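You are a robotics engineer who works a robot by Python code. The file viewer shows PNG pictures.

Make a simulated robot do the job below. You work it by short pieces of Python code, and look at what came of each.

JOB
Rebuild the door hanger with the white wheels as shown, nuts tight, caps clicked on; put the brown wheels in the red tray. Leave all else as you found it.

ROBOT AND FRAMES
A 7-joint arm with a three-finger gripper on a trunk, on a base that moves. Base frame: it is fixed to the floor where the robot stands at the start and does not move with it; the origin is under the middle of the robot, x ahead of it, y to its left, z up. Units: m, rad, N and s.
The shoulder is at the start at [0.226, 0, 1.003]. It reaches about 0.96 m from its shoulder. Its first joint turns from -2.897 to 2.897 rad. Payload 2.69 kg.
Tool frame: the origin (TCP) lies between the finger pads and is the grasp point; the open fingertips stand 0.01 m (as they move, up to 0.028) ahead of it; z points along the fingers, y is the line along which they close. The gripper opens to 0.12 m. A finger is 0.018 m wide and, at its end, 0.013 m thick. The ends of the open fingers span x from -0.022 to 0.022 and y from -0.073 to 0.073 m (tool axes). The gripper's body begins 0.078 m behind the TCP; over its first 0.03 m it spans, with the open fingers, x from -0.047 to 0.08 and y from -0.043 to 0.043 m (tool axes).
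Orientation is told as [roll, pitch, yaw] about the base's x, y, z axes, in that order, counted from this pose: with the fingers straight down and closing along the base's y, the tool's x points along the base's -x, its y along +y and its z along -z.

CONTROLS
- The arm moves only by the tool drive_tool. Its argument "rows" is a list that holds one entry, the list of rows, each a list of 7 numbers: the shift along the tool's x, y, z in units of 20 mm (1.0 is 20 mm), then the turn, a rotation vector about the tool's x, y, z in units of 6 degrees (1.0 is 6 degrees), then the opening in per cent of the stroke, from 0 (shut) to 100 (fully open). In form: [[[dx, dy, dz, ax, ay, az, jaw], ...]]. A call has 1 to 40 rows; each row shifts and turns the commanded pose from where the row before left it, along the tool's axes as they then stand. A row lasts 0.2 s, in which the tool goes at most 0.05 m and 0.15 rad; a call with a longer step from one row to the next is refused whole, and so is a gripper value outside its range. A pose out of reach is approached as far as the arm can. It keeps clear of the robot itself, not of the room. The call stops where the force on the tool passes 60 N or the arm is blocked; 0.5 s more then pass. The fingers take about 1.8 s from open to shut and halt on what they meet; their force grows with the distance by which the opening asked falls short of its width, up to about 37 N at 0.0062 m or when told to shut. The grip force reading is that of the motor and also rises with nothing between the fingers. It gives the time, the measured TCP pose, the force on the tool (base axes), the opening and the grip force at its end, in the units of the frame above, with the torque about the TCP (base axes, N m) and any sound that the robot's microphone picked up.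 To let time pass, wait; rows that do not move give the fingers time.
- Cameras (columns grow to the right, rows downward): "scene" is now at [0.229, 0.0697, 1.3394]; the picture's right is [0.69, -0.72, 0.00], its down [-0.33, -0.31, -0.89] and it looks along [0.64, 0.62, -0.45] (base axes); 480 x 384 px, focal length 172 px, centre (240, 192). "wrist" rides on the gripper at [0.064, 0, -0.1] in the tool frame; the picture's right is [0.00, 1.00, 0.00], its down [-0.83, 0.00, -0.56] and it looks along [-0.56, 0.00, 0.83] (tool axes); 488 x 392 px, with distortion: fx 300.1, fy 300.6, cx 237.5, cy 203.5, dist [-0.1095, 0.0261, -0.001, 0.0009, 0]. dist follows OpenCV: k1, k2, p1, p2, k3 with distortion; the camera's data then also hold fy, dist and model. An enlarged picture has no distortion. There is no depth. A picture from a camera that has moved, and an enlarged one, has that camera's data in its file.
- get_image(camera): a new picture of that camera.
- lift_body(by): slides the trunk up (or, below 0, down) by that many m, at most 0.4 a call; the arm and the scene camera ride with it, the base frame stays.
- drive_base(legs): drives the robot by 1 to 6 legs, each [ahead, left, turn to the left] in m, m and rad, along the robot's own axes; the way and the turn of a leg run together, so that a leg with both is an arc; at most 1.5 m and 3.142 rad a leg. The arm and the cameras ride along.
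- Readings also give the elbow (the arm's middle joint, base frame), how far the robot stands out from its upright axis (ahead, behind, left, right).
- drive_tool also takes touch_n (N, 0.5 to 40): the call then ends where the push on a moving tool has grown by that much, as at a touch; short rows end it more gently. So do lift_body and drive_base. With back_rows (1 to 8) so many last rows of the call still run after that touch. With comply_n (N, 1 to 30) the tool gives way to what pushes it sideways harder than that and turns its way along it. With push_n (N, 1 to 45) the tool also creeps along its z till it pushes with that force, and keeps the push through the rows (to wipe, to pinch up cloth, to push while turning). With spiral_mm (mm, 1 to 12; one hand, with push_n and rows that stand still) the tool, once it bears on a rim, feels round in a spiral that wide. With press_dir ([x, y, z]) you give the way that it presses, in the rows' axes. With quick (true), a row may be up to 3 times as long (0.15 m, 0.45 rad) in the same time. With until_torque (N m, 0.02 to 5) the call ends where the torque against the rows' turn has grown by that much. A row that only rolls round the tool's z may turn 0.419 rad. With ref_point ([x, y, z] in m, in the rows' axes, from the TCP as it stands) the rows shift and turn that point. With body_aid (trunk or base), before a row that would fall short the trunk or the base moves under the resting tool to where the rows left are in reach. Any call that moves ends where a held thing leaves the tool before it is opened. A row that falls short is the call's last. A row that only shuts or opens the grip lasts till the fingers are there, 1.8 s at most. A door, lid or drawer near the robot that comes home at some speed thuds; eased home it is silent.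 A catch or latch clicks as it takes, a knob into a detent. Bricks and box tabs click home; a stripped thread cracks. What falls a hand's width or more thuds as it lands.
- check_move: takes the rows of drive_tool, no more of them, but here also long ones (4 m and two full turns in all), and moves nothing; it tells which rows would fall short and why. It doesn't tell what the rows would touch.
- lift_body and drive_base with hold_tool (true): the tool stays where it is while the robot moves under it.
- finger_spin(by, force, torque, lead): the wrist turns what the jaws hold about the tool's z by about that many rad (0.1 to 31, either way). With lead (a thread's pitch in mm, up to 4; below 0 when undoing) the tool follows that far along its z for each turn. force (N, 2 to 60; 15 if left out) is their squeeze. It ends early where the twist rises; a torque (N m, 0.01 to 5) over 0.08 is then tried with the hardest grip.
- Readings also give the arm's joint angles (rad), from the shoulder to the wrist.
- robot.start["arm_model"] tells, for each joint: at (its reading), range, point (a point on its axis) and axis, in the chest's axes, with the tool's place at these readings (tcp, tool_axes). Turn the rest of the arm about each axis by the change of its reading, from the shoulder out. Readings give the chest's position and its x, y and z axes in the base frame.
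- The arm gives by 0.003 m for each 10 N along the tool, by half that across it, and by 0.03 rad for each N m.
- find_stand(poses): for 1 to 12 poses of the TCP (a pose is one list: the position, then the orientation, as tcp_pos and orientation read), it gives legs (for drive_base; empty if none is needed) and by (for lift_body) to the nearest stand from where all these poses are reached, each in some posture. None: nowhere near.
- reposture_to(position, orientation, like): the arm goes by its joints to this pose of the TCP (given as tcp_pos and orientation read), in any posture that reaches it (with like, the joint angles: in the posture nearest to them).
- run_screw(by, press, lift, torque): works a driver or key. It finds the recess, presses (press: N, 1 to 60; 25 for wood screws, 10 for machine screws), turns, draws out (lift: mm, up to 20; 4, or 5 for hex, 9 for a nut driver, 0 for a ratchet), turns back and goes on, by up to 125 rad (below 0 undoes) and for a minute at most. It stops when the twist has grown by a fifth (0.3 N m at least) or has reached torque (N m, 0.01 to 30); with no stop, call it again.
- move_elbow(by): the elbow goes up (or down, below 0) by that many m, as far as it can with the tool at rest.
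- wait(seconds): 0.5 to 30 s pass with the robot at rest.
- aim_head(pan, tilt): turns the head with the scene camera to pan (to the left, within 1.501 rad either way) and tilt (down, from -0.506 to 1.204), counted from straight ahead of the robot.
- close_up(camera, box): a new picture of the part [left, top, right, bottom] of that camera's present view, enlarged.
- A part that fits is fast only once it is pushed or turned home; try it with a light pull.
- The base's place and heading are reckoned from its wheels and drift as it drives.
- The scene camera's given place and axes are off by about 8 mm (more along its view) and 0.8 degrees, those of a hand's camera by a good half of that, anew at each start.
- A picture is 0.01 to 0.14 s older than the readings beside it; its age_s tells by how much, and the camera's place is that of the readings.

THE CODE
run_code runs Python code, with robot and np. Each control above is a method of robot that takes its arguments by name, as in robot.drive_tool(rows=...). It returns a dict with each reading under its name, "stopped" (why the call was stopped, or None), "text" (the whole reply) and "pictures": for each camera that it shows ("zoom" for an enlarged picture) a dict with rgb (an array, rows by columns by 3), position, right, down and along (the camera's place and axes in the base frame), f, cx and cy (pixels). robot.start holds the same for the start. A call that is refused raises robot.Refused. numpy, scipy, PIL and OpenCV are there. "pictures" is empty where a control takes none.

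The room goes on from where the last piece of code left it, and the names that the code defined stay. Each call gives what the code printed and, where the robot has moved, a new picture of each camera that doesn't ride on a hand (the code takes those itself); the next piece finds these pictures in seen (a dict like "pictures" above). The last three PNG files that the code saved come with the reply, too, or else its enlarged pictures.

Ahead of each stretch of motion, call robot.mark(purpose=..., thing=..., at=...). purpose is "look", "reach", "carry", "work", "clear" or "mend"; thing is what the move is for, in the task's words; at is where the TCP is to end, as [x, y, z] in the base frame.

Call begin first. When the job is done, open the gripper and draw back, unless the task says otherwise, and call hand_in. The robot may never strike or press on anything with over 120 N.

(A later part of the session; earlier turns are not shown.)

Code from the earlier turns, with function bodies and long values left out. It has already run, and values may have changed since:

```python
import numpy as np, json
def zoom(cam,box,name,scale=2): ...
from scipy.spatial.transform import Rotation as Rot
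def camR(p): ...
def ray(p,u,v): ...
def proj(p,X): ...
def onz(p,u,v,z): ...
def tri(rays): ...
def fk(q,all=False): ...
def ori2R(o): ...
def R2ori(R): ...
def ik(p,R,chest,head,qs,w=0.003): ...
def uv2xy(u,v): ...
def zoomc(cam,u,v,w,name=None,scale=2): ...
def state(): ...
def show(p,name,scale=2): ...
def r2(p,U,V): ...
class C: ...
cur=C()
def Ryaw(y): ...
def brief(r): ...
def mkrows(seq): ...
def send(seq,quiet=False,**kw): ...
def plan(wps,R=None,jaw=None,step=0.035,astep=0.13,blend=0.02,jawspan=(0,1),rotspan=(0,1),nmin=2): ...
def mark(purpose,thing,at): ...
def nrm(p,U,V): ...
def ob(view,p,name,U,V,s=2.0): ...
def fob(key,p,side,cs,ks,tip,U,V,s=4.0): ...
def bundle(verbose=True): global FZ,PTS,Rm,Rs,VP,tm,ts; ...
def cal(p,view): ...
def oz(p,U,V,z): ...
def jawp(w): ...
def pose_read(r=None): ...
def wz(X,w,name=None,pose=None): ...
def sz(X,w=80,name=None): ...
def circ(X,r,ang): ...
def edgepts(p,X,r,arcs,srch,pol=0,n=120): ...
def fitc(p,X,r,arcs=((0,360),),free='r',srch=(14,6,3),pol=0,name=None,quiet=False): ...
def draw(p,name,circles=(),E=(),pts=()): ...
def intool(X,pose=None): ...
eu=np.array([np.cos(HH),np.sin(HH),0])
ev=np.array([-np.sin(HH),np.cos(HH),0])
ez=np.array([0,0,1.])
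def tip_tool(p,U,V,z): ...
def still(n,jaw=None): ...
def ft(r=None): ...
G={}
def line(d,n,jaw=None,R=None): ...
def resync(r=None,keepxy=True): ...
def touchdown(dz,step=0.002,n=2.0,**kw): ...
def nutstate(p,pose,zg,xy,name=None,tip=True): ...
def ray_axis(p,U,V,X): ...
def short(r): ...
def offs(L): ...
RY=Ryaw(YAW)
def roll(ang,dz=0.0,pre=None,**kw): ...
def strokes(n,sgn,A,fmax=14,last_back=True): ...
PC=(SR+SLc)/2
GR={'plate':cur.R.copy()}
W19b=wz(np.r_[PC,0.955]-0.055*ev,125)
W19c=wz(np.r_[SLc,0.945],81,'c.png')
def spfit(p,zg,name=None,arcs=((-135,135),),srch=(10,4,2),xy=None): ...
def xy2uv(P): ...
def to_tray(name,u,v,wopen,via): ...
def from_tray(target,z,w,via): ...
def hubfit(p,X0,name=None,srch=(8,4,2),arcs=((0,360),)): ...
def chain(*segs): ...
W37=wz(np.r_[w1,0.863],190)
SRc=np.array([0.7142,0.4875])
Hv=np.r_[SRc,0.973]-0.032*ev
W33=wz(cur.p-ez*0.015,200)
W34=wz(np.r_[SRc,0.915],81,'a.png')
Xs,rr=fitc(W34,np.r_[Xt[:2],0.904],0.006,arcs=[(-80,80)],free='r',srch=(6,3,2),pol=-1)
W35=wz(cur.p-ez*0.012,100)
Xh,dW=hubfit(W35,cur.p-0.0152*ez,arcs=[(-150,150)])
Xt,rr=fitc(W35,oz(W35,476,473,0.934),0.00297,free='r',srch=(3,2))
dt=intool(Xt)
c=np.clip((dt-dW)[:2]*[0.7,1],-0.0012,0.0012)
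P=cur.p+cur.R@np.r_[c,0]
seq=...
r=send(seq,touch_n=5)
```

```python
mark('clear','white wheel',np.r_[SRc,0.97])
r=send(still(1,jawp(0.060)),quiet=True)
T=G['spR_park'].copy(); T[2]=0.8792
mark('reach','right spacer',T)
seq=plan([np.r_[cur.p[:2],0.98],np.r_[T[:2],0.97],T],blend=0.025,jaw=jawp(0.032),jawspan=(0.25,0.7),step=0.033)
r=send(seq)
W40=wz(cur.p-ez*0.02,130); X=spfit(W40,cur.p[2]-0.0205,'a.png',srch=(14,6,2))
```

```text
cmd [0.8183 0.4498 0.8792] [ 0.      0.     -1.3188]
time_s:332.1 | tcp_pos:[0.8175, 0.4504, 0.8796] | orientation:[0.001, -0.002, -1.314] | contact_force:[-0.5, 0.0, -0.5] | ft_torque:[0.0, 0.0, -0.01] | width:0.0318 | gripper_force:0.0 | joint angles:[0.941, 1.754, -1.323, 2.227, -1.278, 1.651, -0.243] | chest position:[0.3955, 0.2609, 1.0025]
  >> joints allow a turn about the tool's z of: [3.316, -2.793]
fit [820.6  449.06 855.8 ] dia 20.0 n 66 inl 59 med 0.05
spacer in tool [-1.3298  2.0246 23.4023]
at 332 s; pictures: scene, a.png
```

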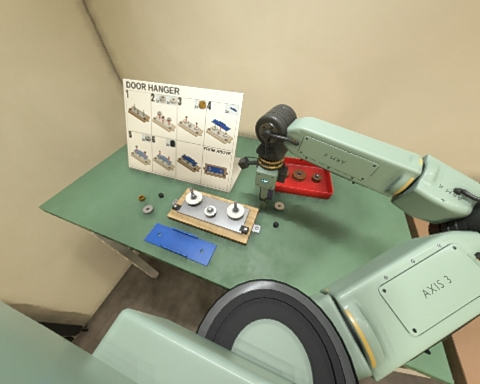

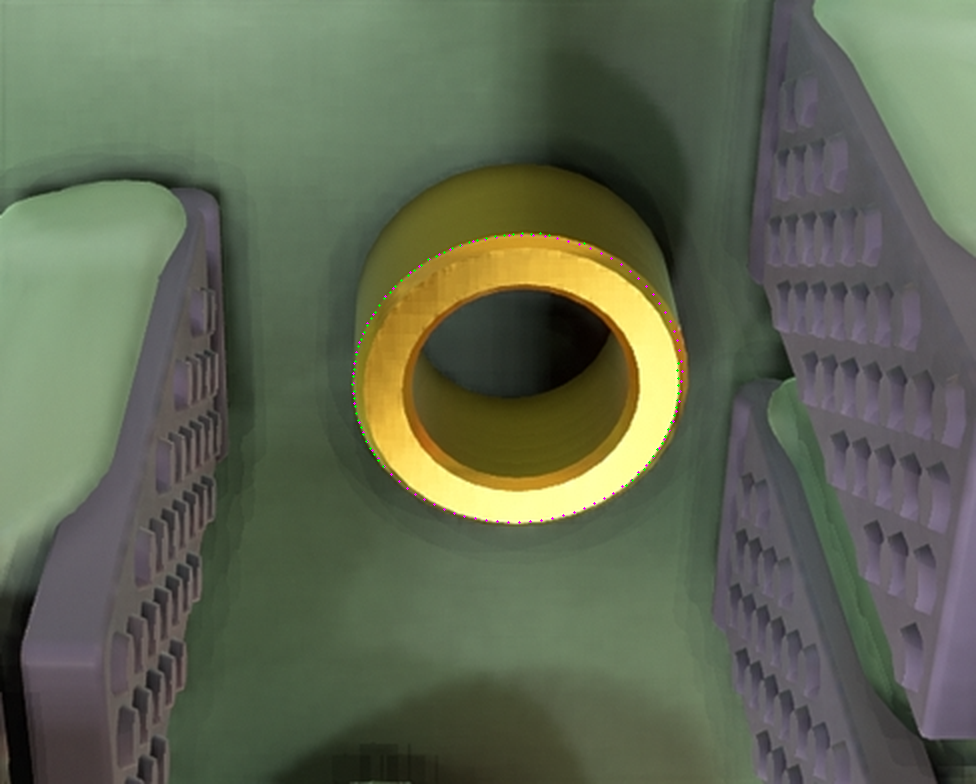

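```python
P=cur.p+cur.R@np.array([-0.0007,0.0015,0.0008])
r=send([(P,RY,jawp(0.028)),(P,RY,jawp(0.024)),(P,RY,jawp(0.015))],quiet=True); print(short(r))
assert abs(r['width']-0.0191)<0.001
SRc=np.array([0.7146,0.4880])
mark('carry','right spacer',np.r_[SRc,0.925])
Hv=np.r_[SRc,0.975]-0.022*ev
seq=plan([np.r_[cur.p[:2],0.975],Hv],blend=0.035,step=0.033)
r=send(seq)
W41=wz(cur.p-ez*0.02,130); Xsp=spfit(W41,cur.p[2]-0.0202,'b.png',srch=(8,4,2))
W42=wz(np.r_[SRc,0.92],81,'a.png')
```

```text
t333.4 p[0.8199, 0.4493, 0.8791] yaw-1.314 F[0.8, 0.6, -0.5] T[-0.01, 0.0, 0.0] w0.0197 g19.3 q7 -0.25  []
cmd [0.7201 0.4667 0.975 ] [ 0.      0.     -1.3188]
time_s:335.4 | tcp_pos:[0.7194, 0.4666, 0.9745] | orientation:[0.003, -0.002, -1.314] | contact_force:[1.1, 0.2, -0.3] | ft_torque:[0.02, 0.02, 0.01] | width:0.0197 | gripper_force:20.0 | joint angles:[0.899, 1.932, -1.03, 2.309, -0.946, 1.691, -0.014] | chest position:[0.3955, 0.2609, 1.0025]
  >> joints allow a turn about the tool's z of: [3.142, -3.142]
fit [720.04 467.47 954.52] dia 20.0 n 38 inl 29 med 0.06
spacer in tool [ 0.7664  0.1522 20.4844]
at 335 s; pictures: scene, b.png, a.png
```

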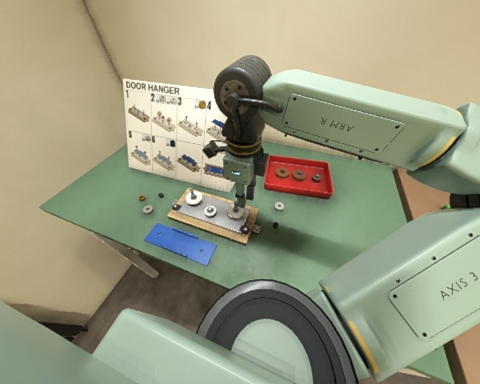

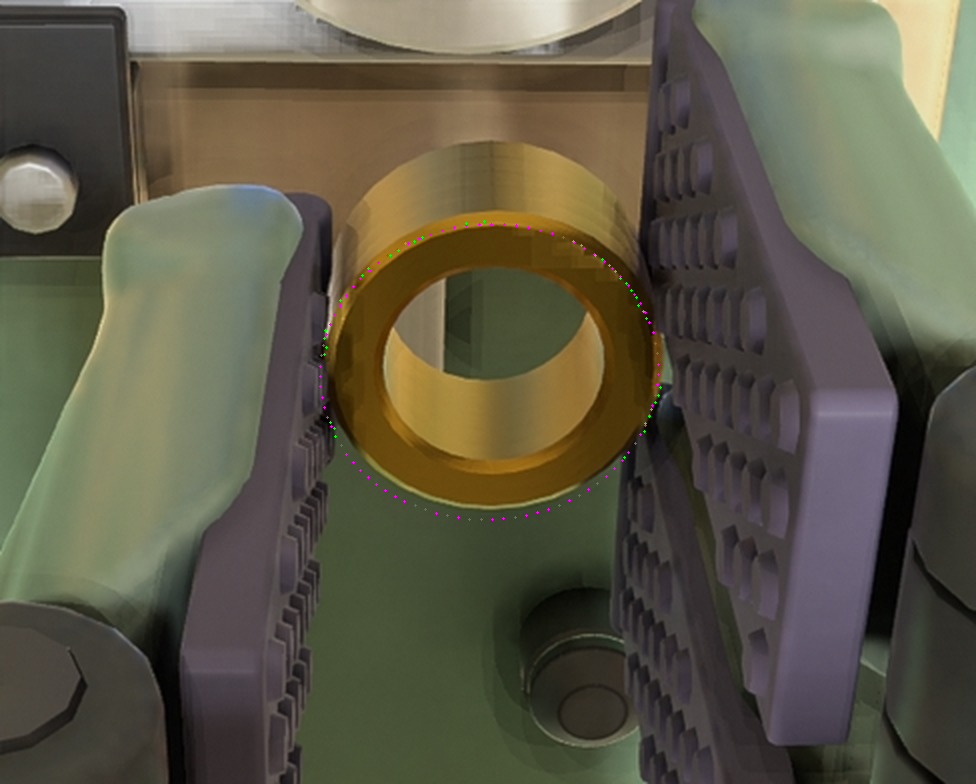

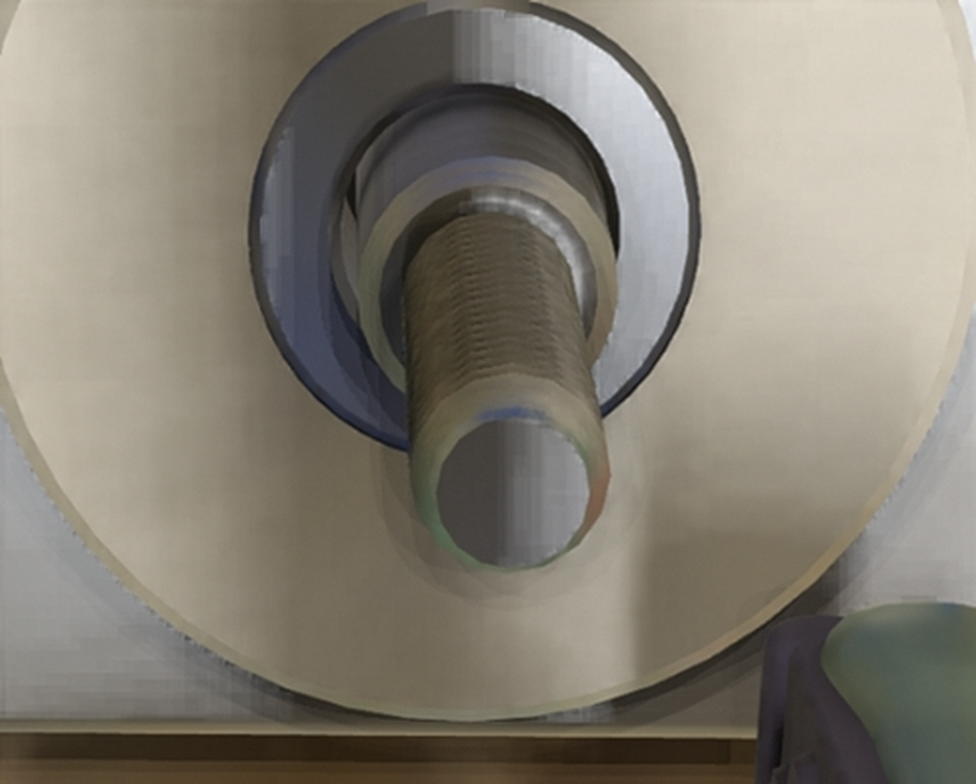

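```python
Xsp,_=fitc(W41,oz(W41,494,356,cur.p[2]-0.0203),0.010,free='z',srch=(3,2),name='b.png'); dS=intool(Xsp); print('spacer',dS*1000)
Xb,rb=fitc(W41,Xsp,0.0065,arcs=[(-70,70)],free='r',srch=(5,3,2)); print('bore',intool(Xb)*1000)
Xt,rr=fitc(W42,oz(W42,513,493,0.934),0.00297,free='r',srch=(3,2)); dt=intool(Xt); print('tip',dt*1000)
Xh,dh=hubfit(W42,np.r_[Xt[:2],0.894],arcs=[(30,140),(220,330)])
assert abs(dS[2]-0.0203)<0.0012
P=cur.p+cur.R@np.r_[dt[:2]-dS[:2],0]
r=send(chain(dict(wps=[P-0.002*ez],step=0.012),dict(wps=[np.r_[P[:2],0.9415]],step=0.012)),quiet=True); print(short(r))
W43=wz(cur.p-ez*0.015,100,'a.png')
```

```text
fit [719.46 470.31 957.29] dia 20.0 n 80 inl 62 med 0.051
spacer [ 3.6604  0.2926 17.7072]
fit [719.58 469.72 957.29] dia 12.77 n 47 inl 47 med 0.005
bore [ 3.0584  0.2605 17.7072]
fit [715.11 488.45 934.  ] dia 5.97 n 107 inl 106 med 0.016
tip [22.3054  0.61   41.    ]
fit [714.58 488.45 894.88] dia 22.0 n 74 inl 74 med 0.001
hub in tool [22.4454  0.0903 80.1247]
Traceback (most recent call last):
  File "code74", line 6, in <module>
    assert abs(dS[2]-0.0203)<0.0012
           ^^^^^^^^^^^^^^^^^^^^^^^^
AssertionError
at 335 s; pictures: b.png
```

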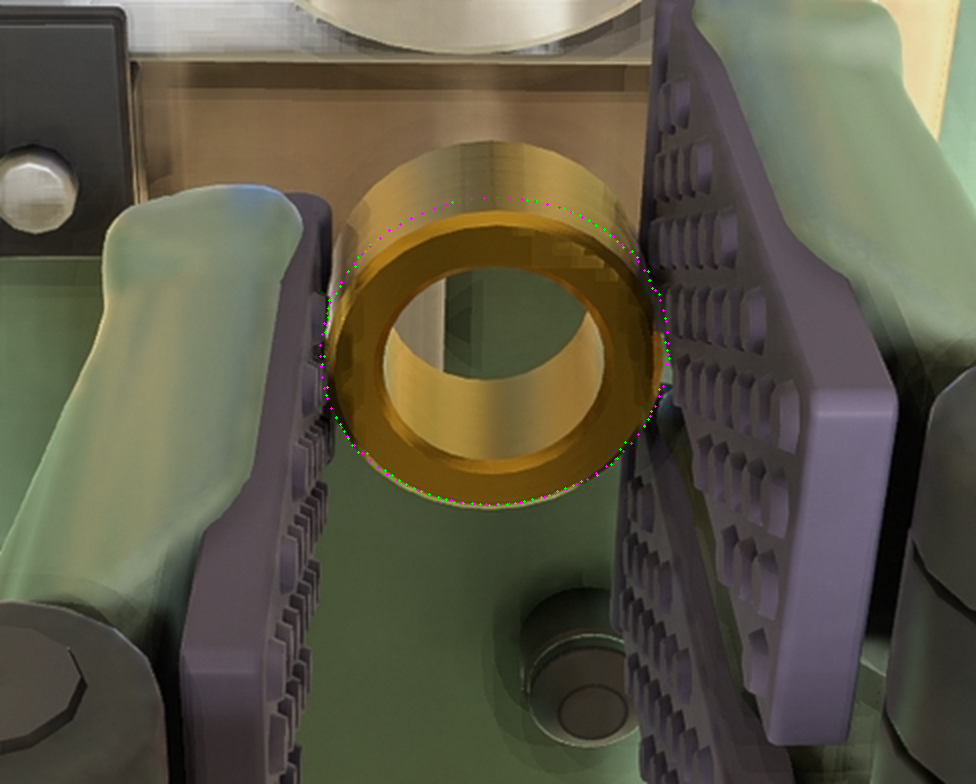

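```python
for z in (0.0195,0.0202):
    a,b=oz(W41,494,211,cur.p[2]-z),oz(W41,494,509,cur.p[2]-z); c_,d_=oz(W41,326,360,cur.p[2]-z),oz(W41,663,360,cur.p[2]-z)
    print(z,intool((a+b)/2)*1000,np.linalg.norm(a-b),intool((c_+d_)/2)*1000,np.linalg.norm(c_-d_))
Xb,rb=fitc(W41,Xb,0.0065,arcs=[(-70,70)],free='z',srch=(3,2)); dS=intool(Xb); print('bore',dS*1000)
dS=np.array([0.0019,0.00033,0.020])
P=cur.p+cur.R@np.r_[dt[:2]-dS[:2],0]
r=send(chain(dict(wps=[P-0.002*ez],step=0.012),dict(wps=[np.r_[P[:2],0.9415]],step=0.012)),quiet=True); print(short(r))
W43=wz(cur.p-ez*0.015,100,'a.png')
```

```text
0.0195 [ 2.111   0.3667 19.5   ] 0.019861153951938357 [ 2.5288  0.3838 19.5   ] 0.019705190461103243
0.0202 [ 1.7234  0.4016 20.2   ] 0.019982575371215578 [ 2.1438  0.4188 20.2   ] 0.019825658395580037
fit [719.95 468.67 955.28] dia 13.0 n 47 inl 47 med 0.004
bore [ 1.9437  0.3631 19.7213]
t337.0 p[0.7135, 0.4869, 0.9407] yaw-1.314 F[-0.4, 0.1, 0.4] T[-0.02, 0.04, 0.0] w0.0197 g19.3 q7 0.035  []
at 337 s; pictures: scene, a.png
```

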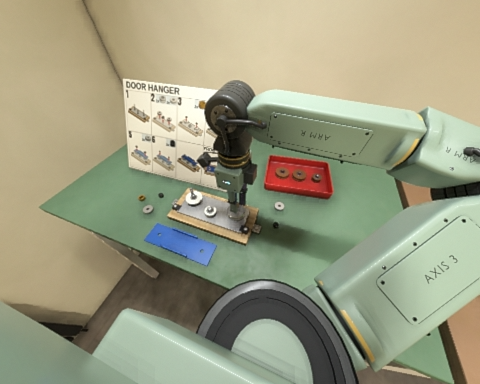

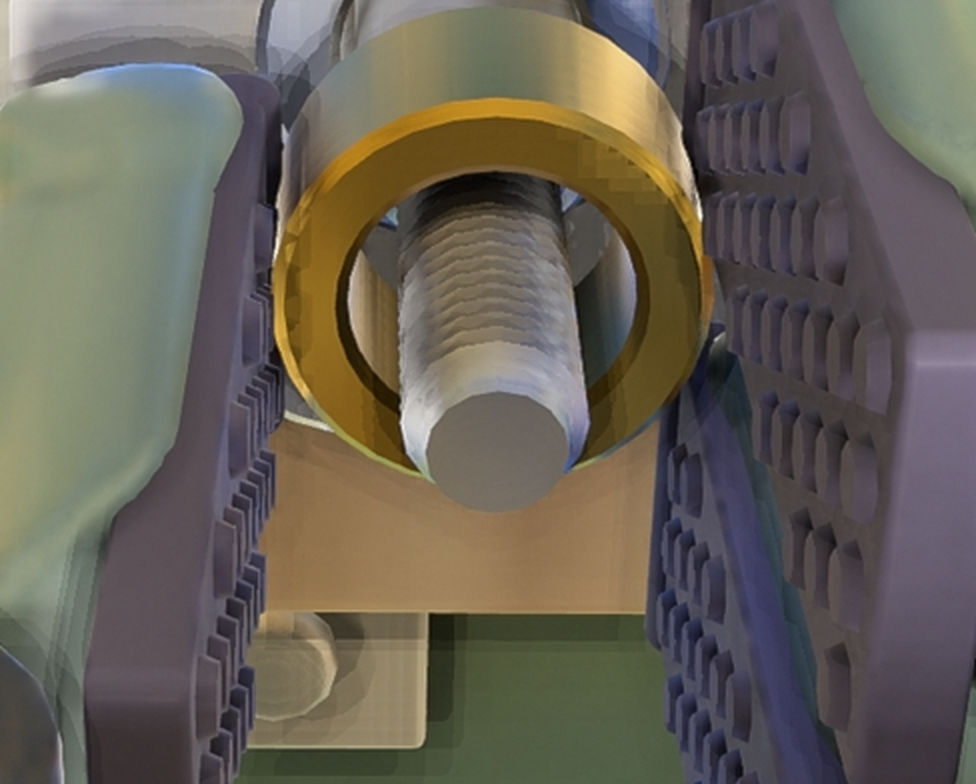

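```python
Xt,rr=fitc(W43,oz(W43,498,452,0.934),0.00297,free='r',srch=(3,2)); dt=intool(Xt); print('tip',dt*1000,'minus bore',(dt-dS)[:2]*1000)
c=np.clip((dt-dS)[:2]*[0.7,1],-0.0012,0.0012)
P=cur.p+cur.R@np.r_[c,0]
seq=[(P-ez*z,RY,cur.jaw) for z in np.cumsum([0.001,0.002,0.002,0.002,0.003,0.003,0.002,0.002,0.002,0.002])]
r=send(seq,touch_n=4)
if r['stopped']: resync(r)
W44=wz(cur.p-ez*0.02,130,'a.png')
```

```text
fit [715.04 488.07 934.  ] dia 5.9 n 117 inl 117 med 0.02
tip [1.5481 0.1624 7.5   ] minus bore [-0.3519 -0.1676]
cmd [0.7152 0.4862 0.9205] [ 0.      0.     -1.3188]
time_s:339.6 | tcp_pos:[0.7131, 0.4867, 0.9251] | orientation:[0.001, -0.002, -1.314] | contact_force:[-0.1, 1.1, 1.4] | ft_torque:[0.01, -0.02, -0.01] | width:0.0197 | gripper_force:19.7 | joint angles:[0.834, 1.918, -1.169, 2.367, -1.051, 1.587, 0.045] | chest position:[0.3955, 0.2609, 1.0024]
  >> joints allow a turn about the tool's z of: [2.967, -3.142]
  >> stopped in row 10: the force on the tool changed by as much as was asked; the commanded pose now lies on the row's line, as far along as the tool got
  STOPPED: stopped in row 10: the force on the tool changed by as much as was asked; the commanded pose now lies on the row's line, as far along as the tool got
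at 340 s; pictures: scene, a.png
```

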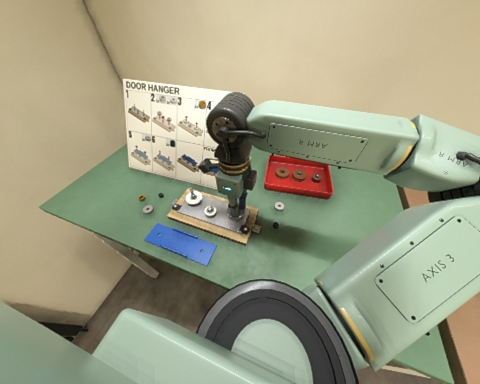

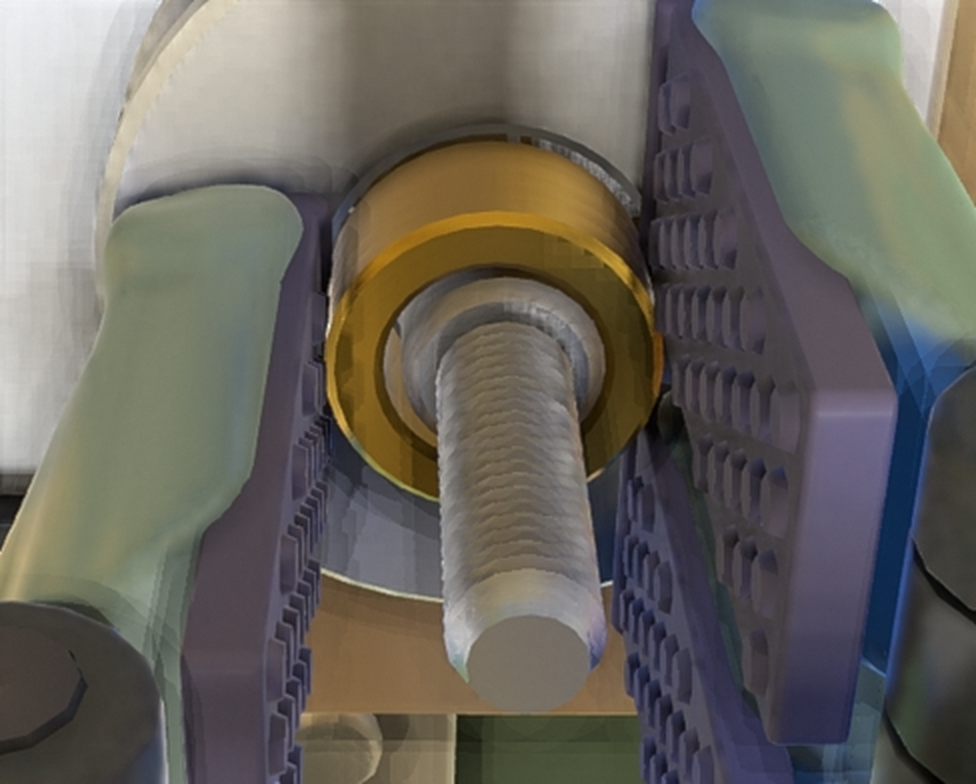

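```python
mark('clear','right spacer',np.r_[SRc,0.97])
r=send(still(1,jawp(0.032)),quiet=True)
T=G['spL_park'].copy(); T[2]=0.8795
mark('reach','left spacer',T)
seq=plan([np.r_[cur.p[:2],0.982],np.r_[T[:2],0.982],T],blend=0.028,step=0.04)
r=send(seq)
W40=wz(cur.p-ez*0.02,130); X=spfit(W40,cur.p[2]-0.021,'a.png',srch=(14,6,2))
```

```text
cmd [0.5981 0.7887 0.8795] [ 0.      0.     -1.3188]
time_s:343.4 | tcp_pos:[0.5971, 0.7878, 0.879] | orientation:[0.001, -0.002, -1.314] | contact_force:[-0.3, -1.2, 1.2] | ft_torque:[-0.02, 0.02, 0.02] | width:0.0315 | gripper_force:0.0 | joint angles:[-0.218, 1.841, -1.515, 1.717, -1.297, 1.588, 0.38] | chest position:[0.3946, 0.2607, 1.0013]
  >> joints allow a turn about the tool's z of: [2.618, -3.316]
fit [599.13 789.7  859.01] dia 20.0 n 73 inl 67 med 0.02
spacer in tool [ 0.6681  1.241  20.4924]
at 343 s; pictures: scene, a.png
```

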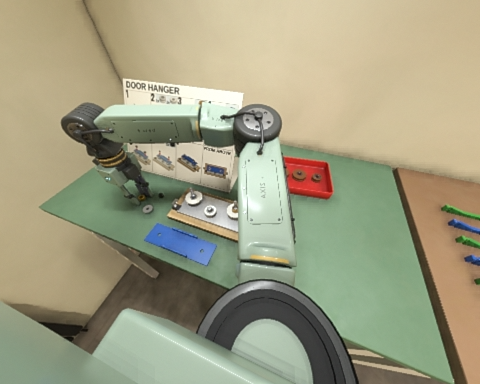

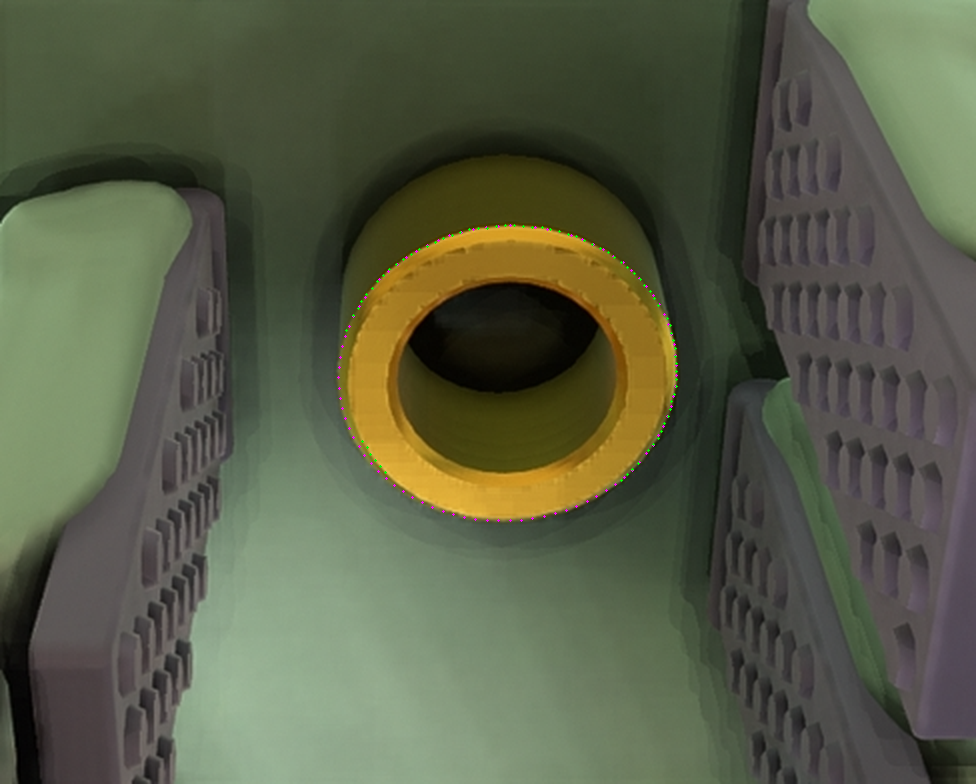

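```python
P=cur.p+cur.R@np.array([0.0001,0.0005,0.0002])
r=send([(P,RY,jawp(0.026)),(P,RY,jawp(0.015))],quiet=True); print(short(r))
assert abs(r['width']-0.0193)<0.001
SLc=np.array([0.6806,0.6198])
mark('carry','left spacer',np.r_[SLc,0.925])
seq=plan([np.r_[cur.p[:2],0.978],np.r_[SLc-0.0005*eu[:2]-0.0005*ev[:2],0.978]],blend=0.035,step=0.035)
r=send(seq)
W41=wz(cur.p-ez*0.02,130,'b.png')
W42=wz(np.r_[SLc,0.905],81,'a.png')
```

```text
t344.5 p[0.5971, 0.7877, 0.8789] yaw-1.314 F[-0.6, -0.5, 0.3] T[-0.01, -0.03, 0.02] w0.019 g18.1 q7 0.38  []
cmd [0.6802 0.6192 0.978 ] [ 0.      0.     -1.3188]
time_s:346.9 | tcp_pos:[0.679, 0.6181, 0.9776] | orientation:[0.0, -0.001, -1.314] | contact_force:[0.8, 0.0, -1.2] | ft_torque:[0.04, -0.02, -0.04] | width:0.019 | gripper_force:18.3 | joint angles:[0.318, 1.894, -1.164, 2.046, -1.093, 1.763, 0.278] | chest position:[0.3946, 0.2607, 1.0013]
  >> joints allow a turn about the tool's z of: [2.793, -3.316]
at 347 s; pictures: scene, b.png, a.png
```

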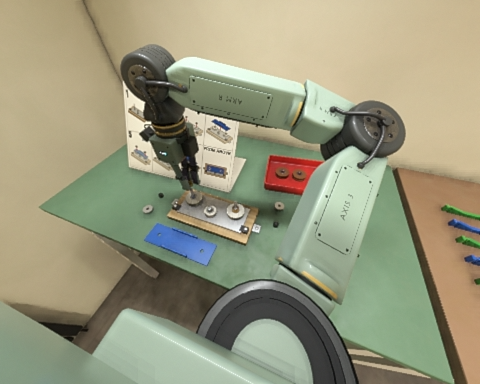

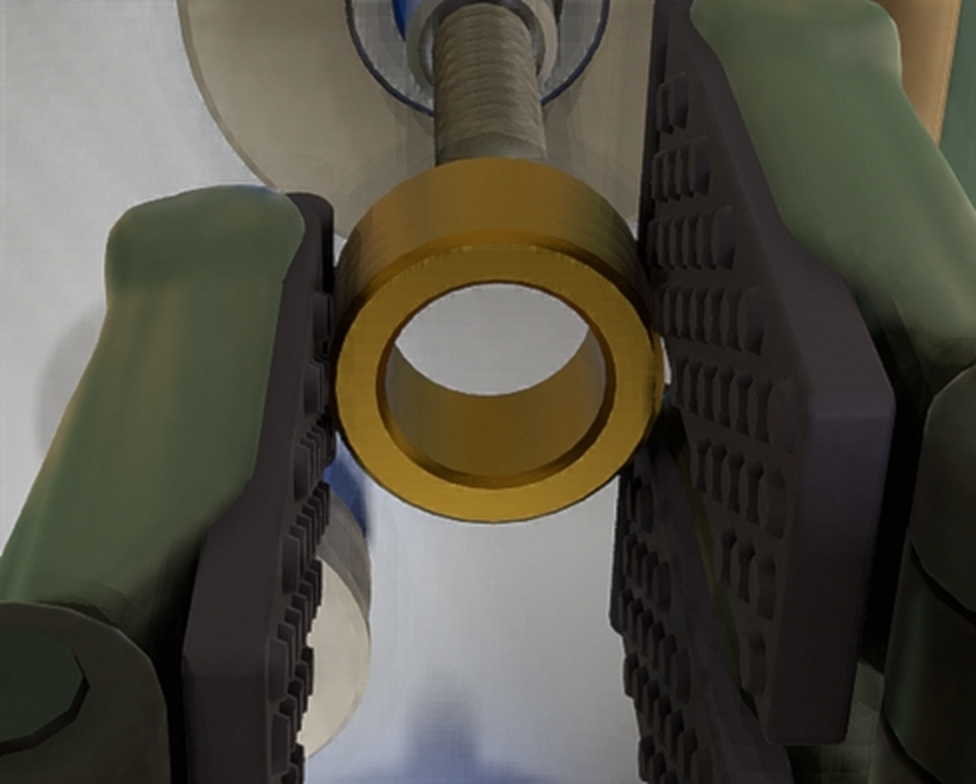

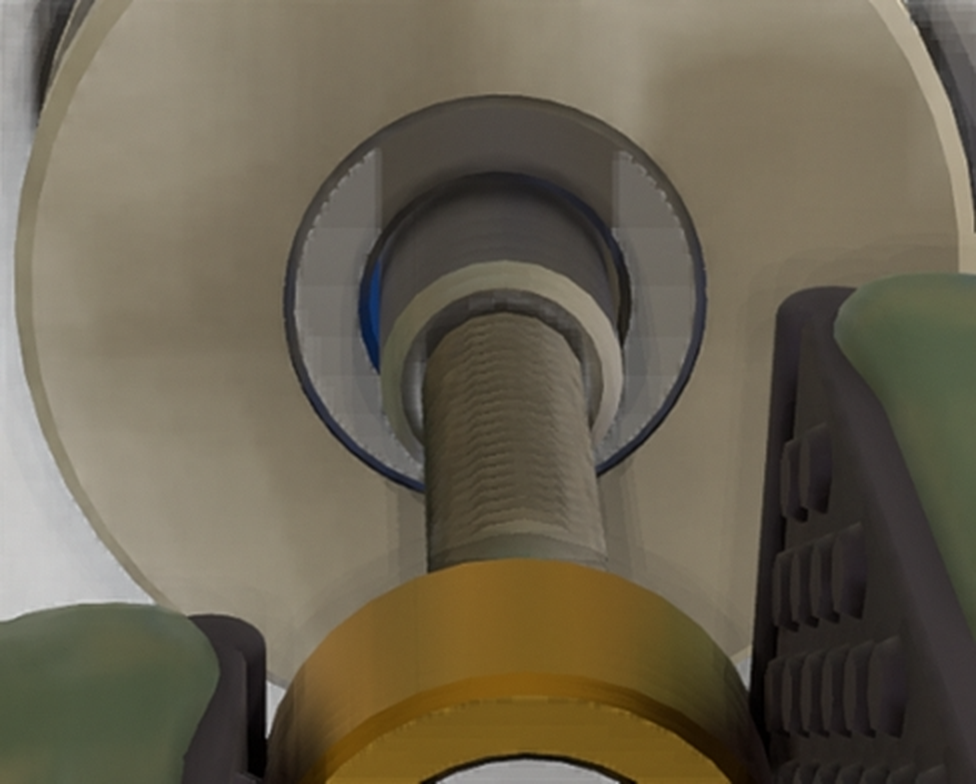

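```python
Xb,rb=fitc(W41,cur.p+cur.R@np.array([0.0008,0.0005,0.0198]),0.0065,arcs=[(-70,70)],free='z',srch=(4,2),pol=-1); dS=intool(Xb); print('bore',dS*1000)
Xh,dh=hubfit(W42,oz(W42,495,298,0.894),arcs=[(-140,140)],srch=(4,2))
Xs,rr=fitc(W42,np.r_[Xh[:2],Xh[2]+0.0098],0.006,arcs=[(-80,80)],free='r',srch=(6,3,2),pol=-1); ds=intool(Xs); print('shoulder',ds*1000)
assert abs(dS[2]-0.0198)<0.0012 and np.abs(ds-dh)[:2].max()<0.001
P=cur.p+cur.R@np.r_[ds[:2]-dS[:2],0]
r=send(chain(dict(wps=[P-0.006*ez,np.r_[P[:2],0.9415]],step=0.012,blend=0.002)),quiet=True); print(short(r))
W43=wz(cur.p-ez*0.015,100,'a.png')
Xt,rr=fitc(W43,np.r_[(cur.p+cur.R@dS)[:2],0.934],0.00297,free='r',srch=(10,4,2),name='a.png'); dt=intool(Xt); print('tip',dt*1000,'minus bore',(dt-dS)[:2]*1000)
```

```text
fit [680.48 620.25 958.44] dia 13.0 n 47 inl 46 med 0.004
bore [ 0.9694  0.493  19.5578]
fit [681.11 620.66 894.28] dia 22.0 n 94 inl 94 med 0.009
hub in tool [ 1.2022  1.2124 83.7152]
fit [681.22 620.47 904.08] dia 12.07 n 53 inl 53 med 0.018
shoulder [ 0.9918  1.2671 73.9152]
t348.4 p[0.6792, 0.6189, 0.9413] yaw-1.314 F[-0.5, -0.2, 0.0] T[0.01, -0.02, 0.0] w0.019 g18.0 q7 0.291  []
fit [681.82 620.14 934.  ] dia 5.96 n 117 inl 116 med 0.021
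tip [0.5046 0.9962 7.5   ] minus bore [-0.4648  0.5032]
at 348 s; pictures: scene, a.png
```

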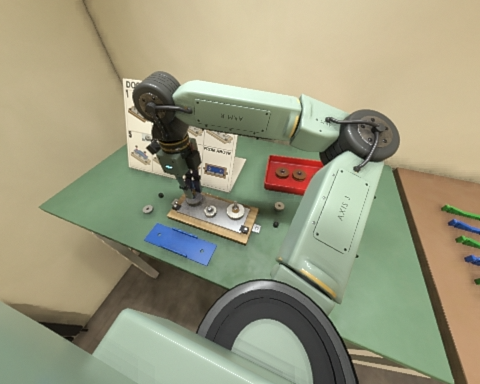

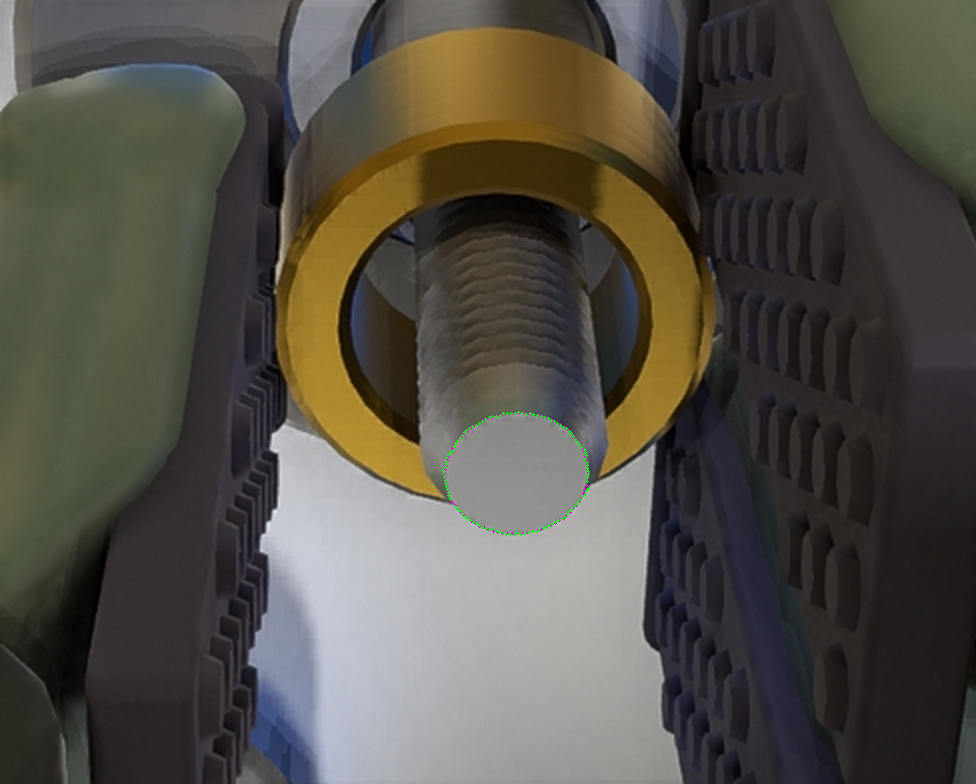

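```python
c=np.clip((dt-dS)[:2]*[0.5,0.8],-0.0012,0.0012)
P=cur.p+cur.R@np.r_[c,0]
seq=[(P-ez*z,RY,cur.jaw) for z in np.cumsum([0.001,0.002,0.002,0.002,0.003,0.003,0.002,0.002,0.002,0.002])]
r=send(seq,touch_n=4)
if r['stopped']: resync(r)
W44=wz(cur.p-ez*0.02,130,'b.png')
assert r['stopped'] and abs(cur.p[2]-0.925)<0.0018
mark('clear','left spacer',np.r_[SLc,0.97])
r=send(still(1,jawp(0.032)),quiet=True)
T=G['plate_park'].copy()
mark('reach','blue plate',T)
seq=plan([np.r_[cur.p[:2],0.982],np.r_[T[:2],0.97],np.r_[T[:2],0.90]],R=GR['plate'],jaw=jawp(0.069),jawspan=(0.1,0.7),blend=0.025,step=0.033)
r=send(seq)
W45=cal(robot.get_image(camera='wrist')['pictures']['wrist'],(cur.p.copy(),cur.R.copy()))
W45a=wz(np.r_[T[:2],0.852]+0.068*ev,81,'a.png'); W45b=wz(np.r_[T[:2],0.852]-0.068*ev,125,'c.png')
```

```text
cmd [0.6814 0.6193 0.9205] [ 0.      0.     -1.3188]
time_s:350.8 | tcp_pos:[0.6807, 0.6188, 0.9239] | orientation:[0.001, -0.002, -1.314] | contact_force:[-0.3, 0.1, 0.2] | ft_torque:[0.01, -0.01, -0.03] | width:0.019 | gripper_force:17.7 | joint angles:[0.326, 1.834, -1.262, 2.122, -1.185, 1.688, 0.297] | chest position:[0.3946, 0.2608, 1.0012]
  >> joints allow a turn about the tool's z of: [2.793, -3.316]
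  >> stopped in row 10: the force on the tool changed by as much as was asked; the commanded pose now lies on the row's line, as far along as the tool got
  STOPPED: stopped in row 10: the force on the tool changed by as much as was asked; the commanded pose now lies on the row's line, as far along as the tool got
cmd [0.5639 0.5689 0.9   ] [ 0.      0.     -1.3208]
time_s:353.5 | tcp_pos:[0.5624, 0.5673, 0.9] | orientation:[-0.002, -0.003, -1.316] | contact_force:[0.0, -0.3, -0.9] | ft_torque:[0.04, 0.02, -0.02] | width:0.0687 | gripper_force:0.1 | joint angles:[0.236, 1.855, -1.203, 2.421, -1.11, 1.59, 0.681] | chest position:[0.3955, 0.2606, 1.0004]
  >> joints allow a turn about the tool's z of: [2.443, -3.84]
at 353 s; pictures: scene, b.png, a.png, c.png
```

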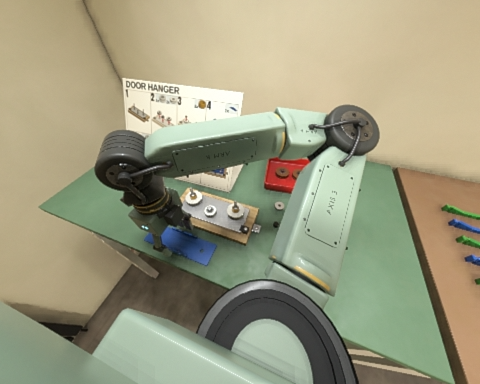

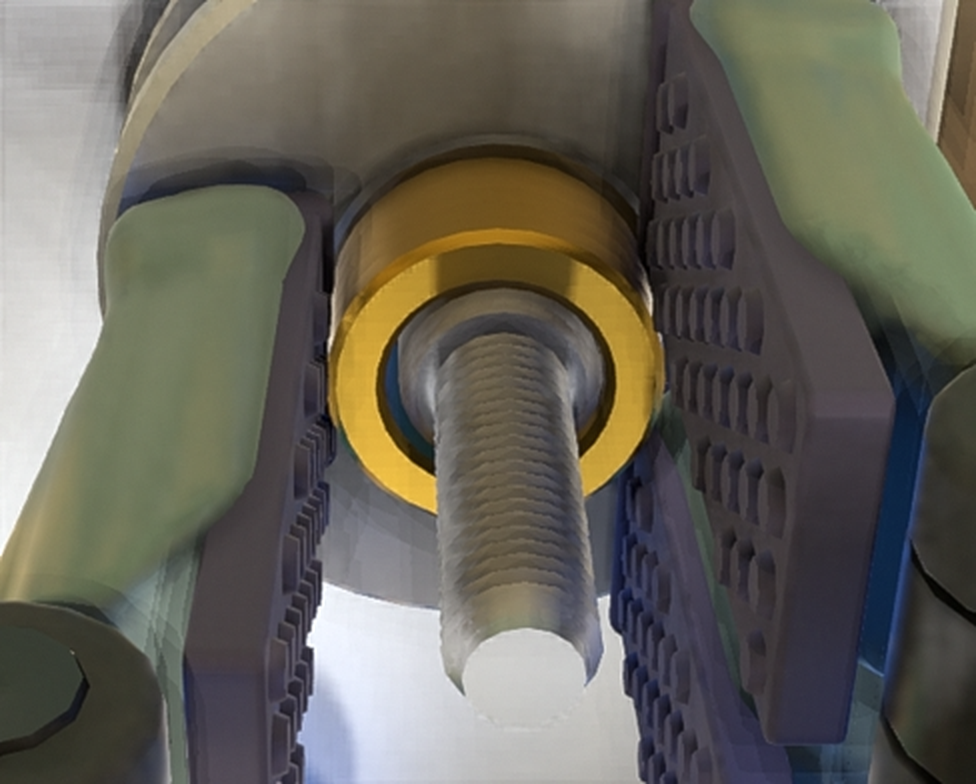

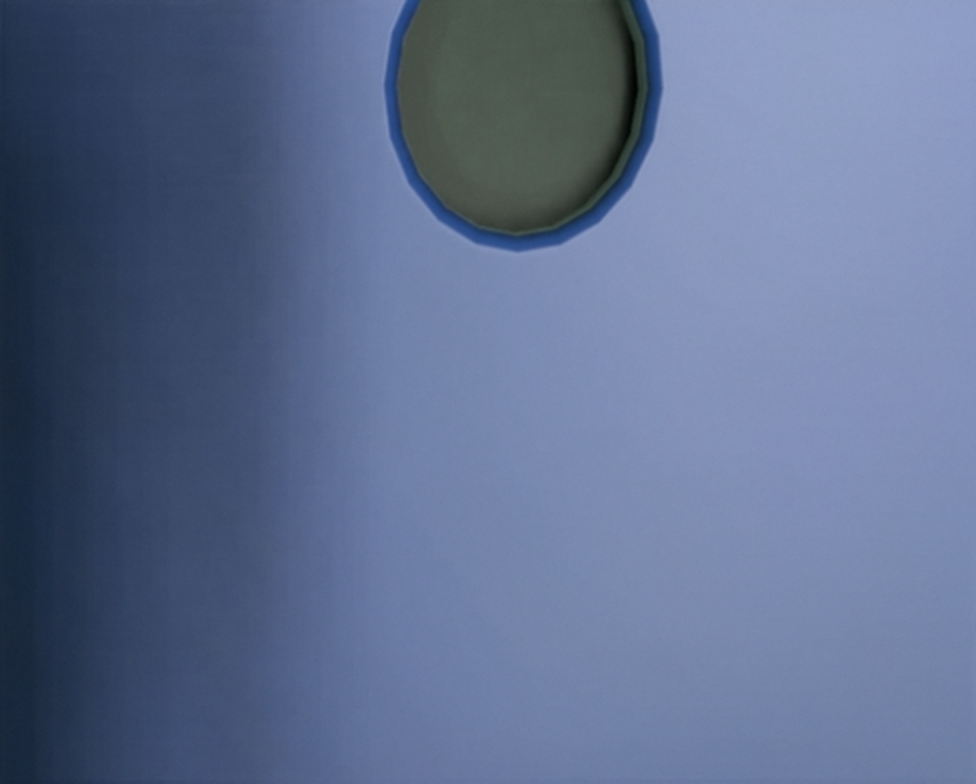

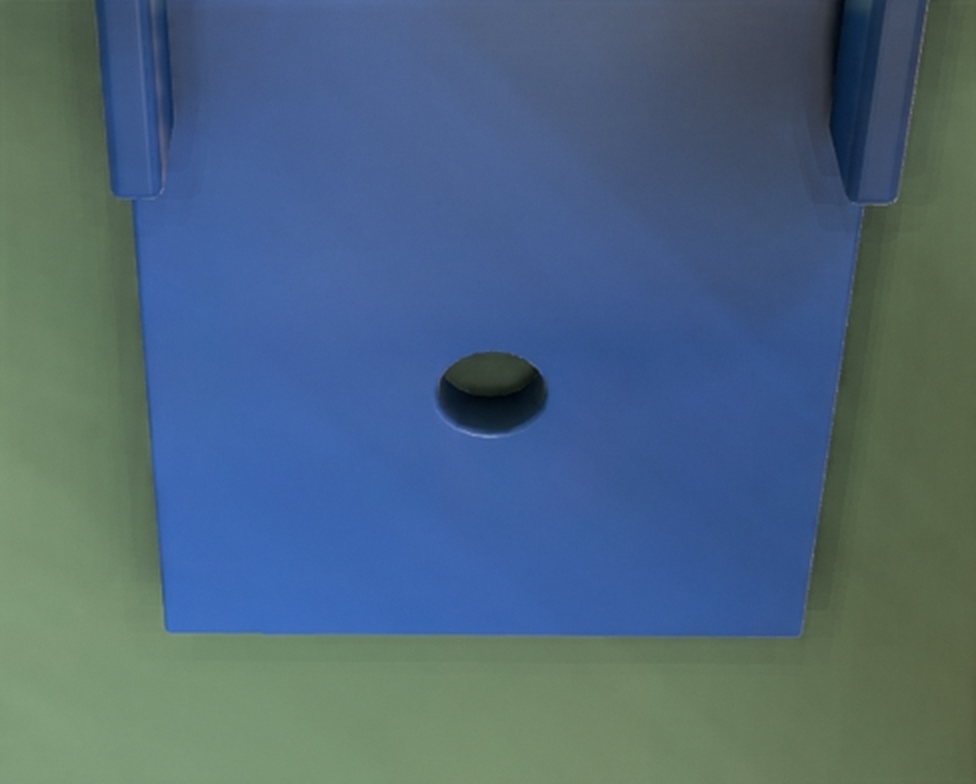

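```python
def tdir(p,U,V): return Rm@np.r_[nrm(p,U,V),1]
def at_tz(p,U,V,z):
    d=tdir(p,U,V); return tm+d*(z-tm[2])/d[2]
def holes(pL,uvL,pR,uvR,sep=0.136):
    a,b=at_tz(pL,*uvL,0.03),at_tz(pR,*uvR,0.03); k=sep/np.linalg.norm(a-b); z=tm[2]+(0.03-tm[2])*k
    a,b=at_tz(pL,*uvL,z),at_tz(pR,*uvR,z); print('L',a*1000,'R',b*1000,'yaw',(a[1]-b[1])/sep); return a,b
a,b=holes(W45a,(524,84),W45b,(491,394))
print('width',np.linalg.norm(at_tz(W45b,165,632,a[2])-at_tz(W45b,803,636,a[2])))
show(W19b,'a.png')
```

```text
L [67.7359  1.1954 47.2303] R [-68.2624   0.4991  47.2303] yaw 0.005119514349271934
width 0.057876748075619766
at 353 s; pictures: a.png
```

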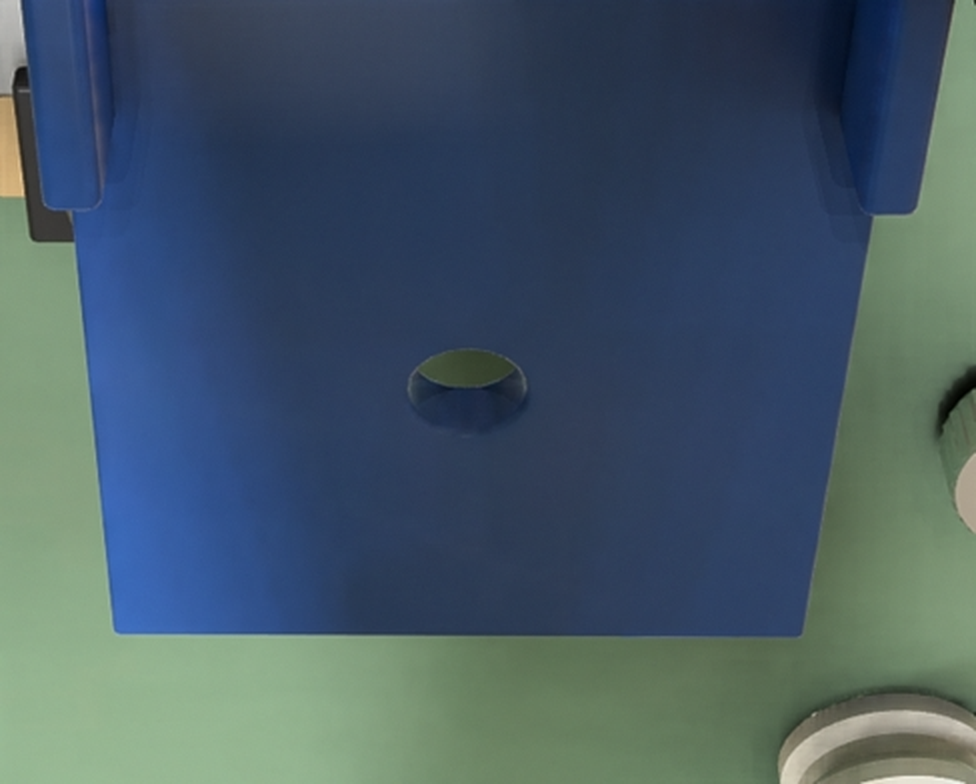

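```python
a0,b0=holes(W19c,(487,72),W19b,(467,390))
P=cur.p+cur.R@np.array([-0.0002,0.0008,a[2]-a0[2]-0.0008]); print(P)
Rp=cur.R@Rot.from_rotvec([0,0,0.002]).as_matrix()
r=send(plan([P],R=Rp,jaw=jawp(0.067),step=0.012)+[(P,Rp,jawp(0.067))]+[(P,Rp,jawp(0.052))]*2,quiet=True); print(short(r))
assert abs(r['width']-0.058)<0.0015 and abs(r['contact_force'][2])<5
mark('carry','blue plate',G['plate'])
T=G['plate']+[0,0,0.0348]
seq=plan([np.r_[cur.p[:2],0.98],T+[0,0,0.008],T],R=GR['plate'],blend=0.03,step=0.03)
r=send(seq)
W46a=wz(np.r_[SLc,0.945],81,'a.png'); W46b=wz(np.r_[PC,0.955]-0.055*ev,125,'b.png')
S46=sz(np.r_[PC,0.92],90,'c.png')
```

```text
L [67.7089  0.2758 24.7931] R [-68.2896  -0.3649  24.7931] yaw 0.004710581955335414
[0.5647 0.5689 0.8784]
t355.1 p[0.5637, 0.5694, 0.8786] yaw-1.316 F[0.6, 0.4, -0.4] T[-0.03, 0.0, 0.03] w0.0582 g31.3 q7 0.688  []
cmd [0.697  0.5548 0.97  ] [ 0.      0.     -1.3208]
time_s:357.6 | tcp_pos:[0.6965, 0.5531, 0.9718] | orientation:[0.0, -0.003, -1.316] | contact_force:[-0.9, -0.4, -1.8] | ft_torque:[-0.01, 0.01, 0.02] | width:0.0582 | gripper_force:36.7 | joint angles:[0.532, 1.878, -1.103, 2.183, -1.044, 1.752, 0.209] | chest position:[0.3954, 0.2607, 1.0005]
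  >> joints allow a turn about the tool's z of: [2.967, -3.316]
at 358 s; pictures: scene, a.png, b.png, c.png
```

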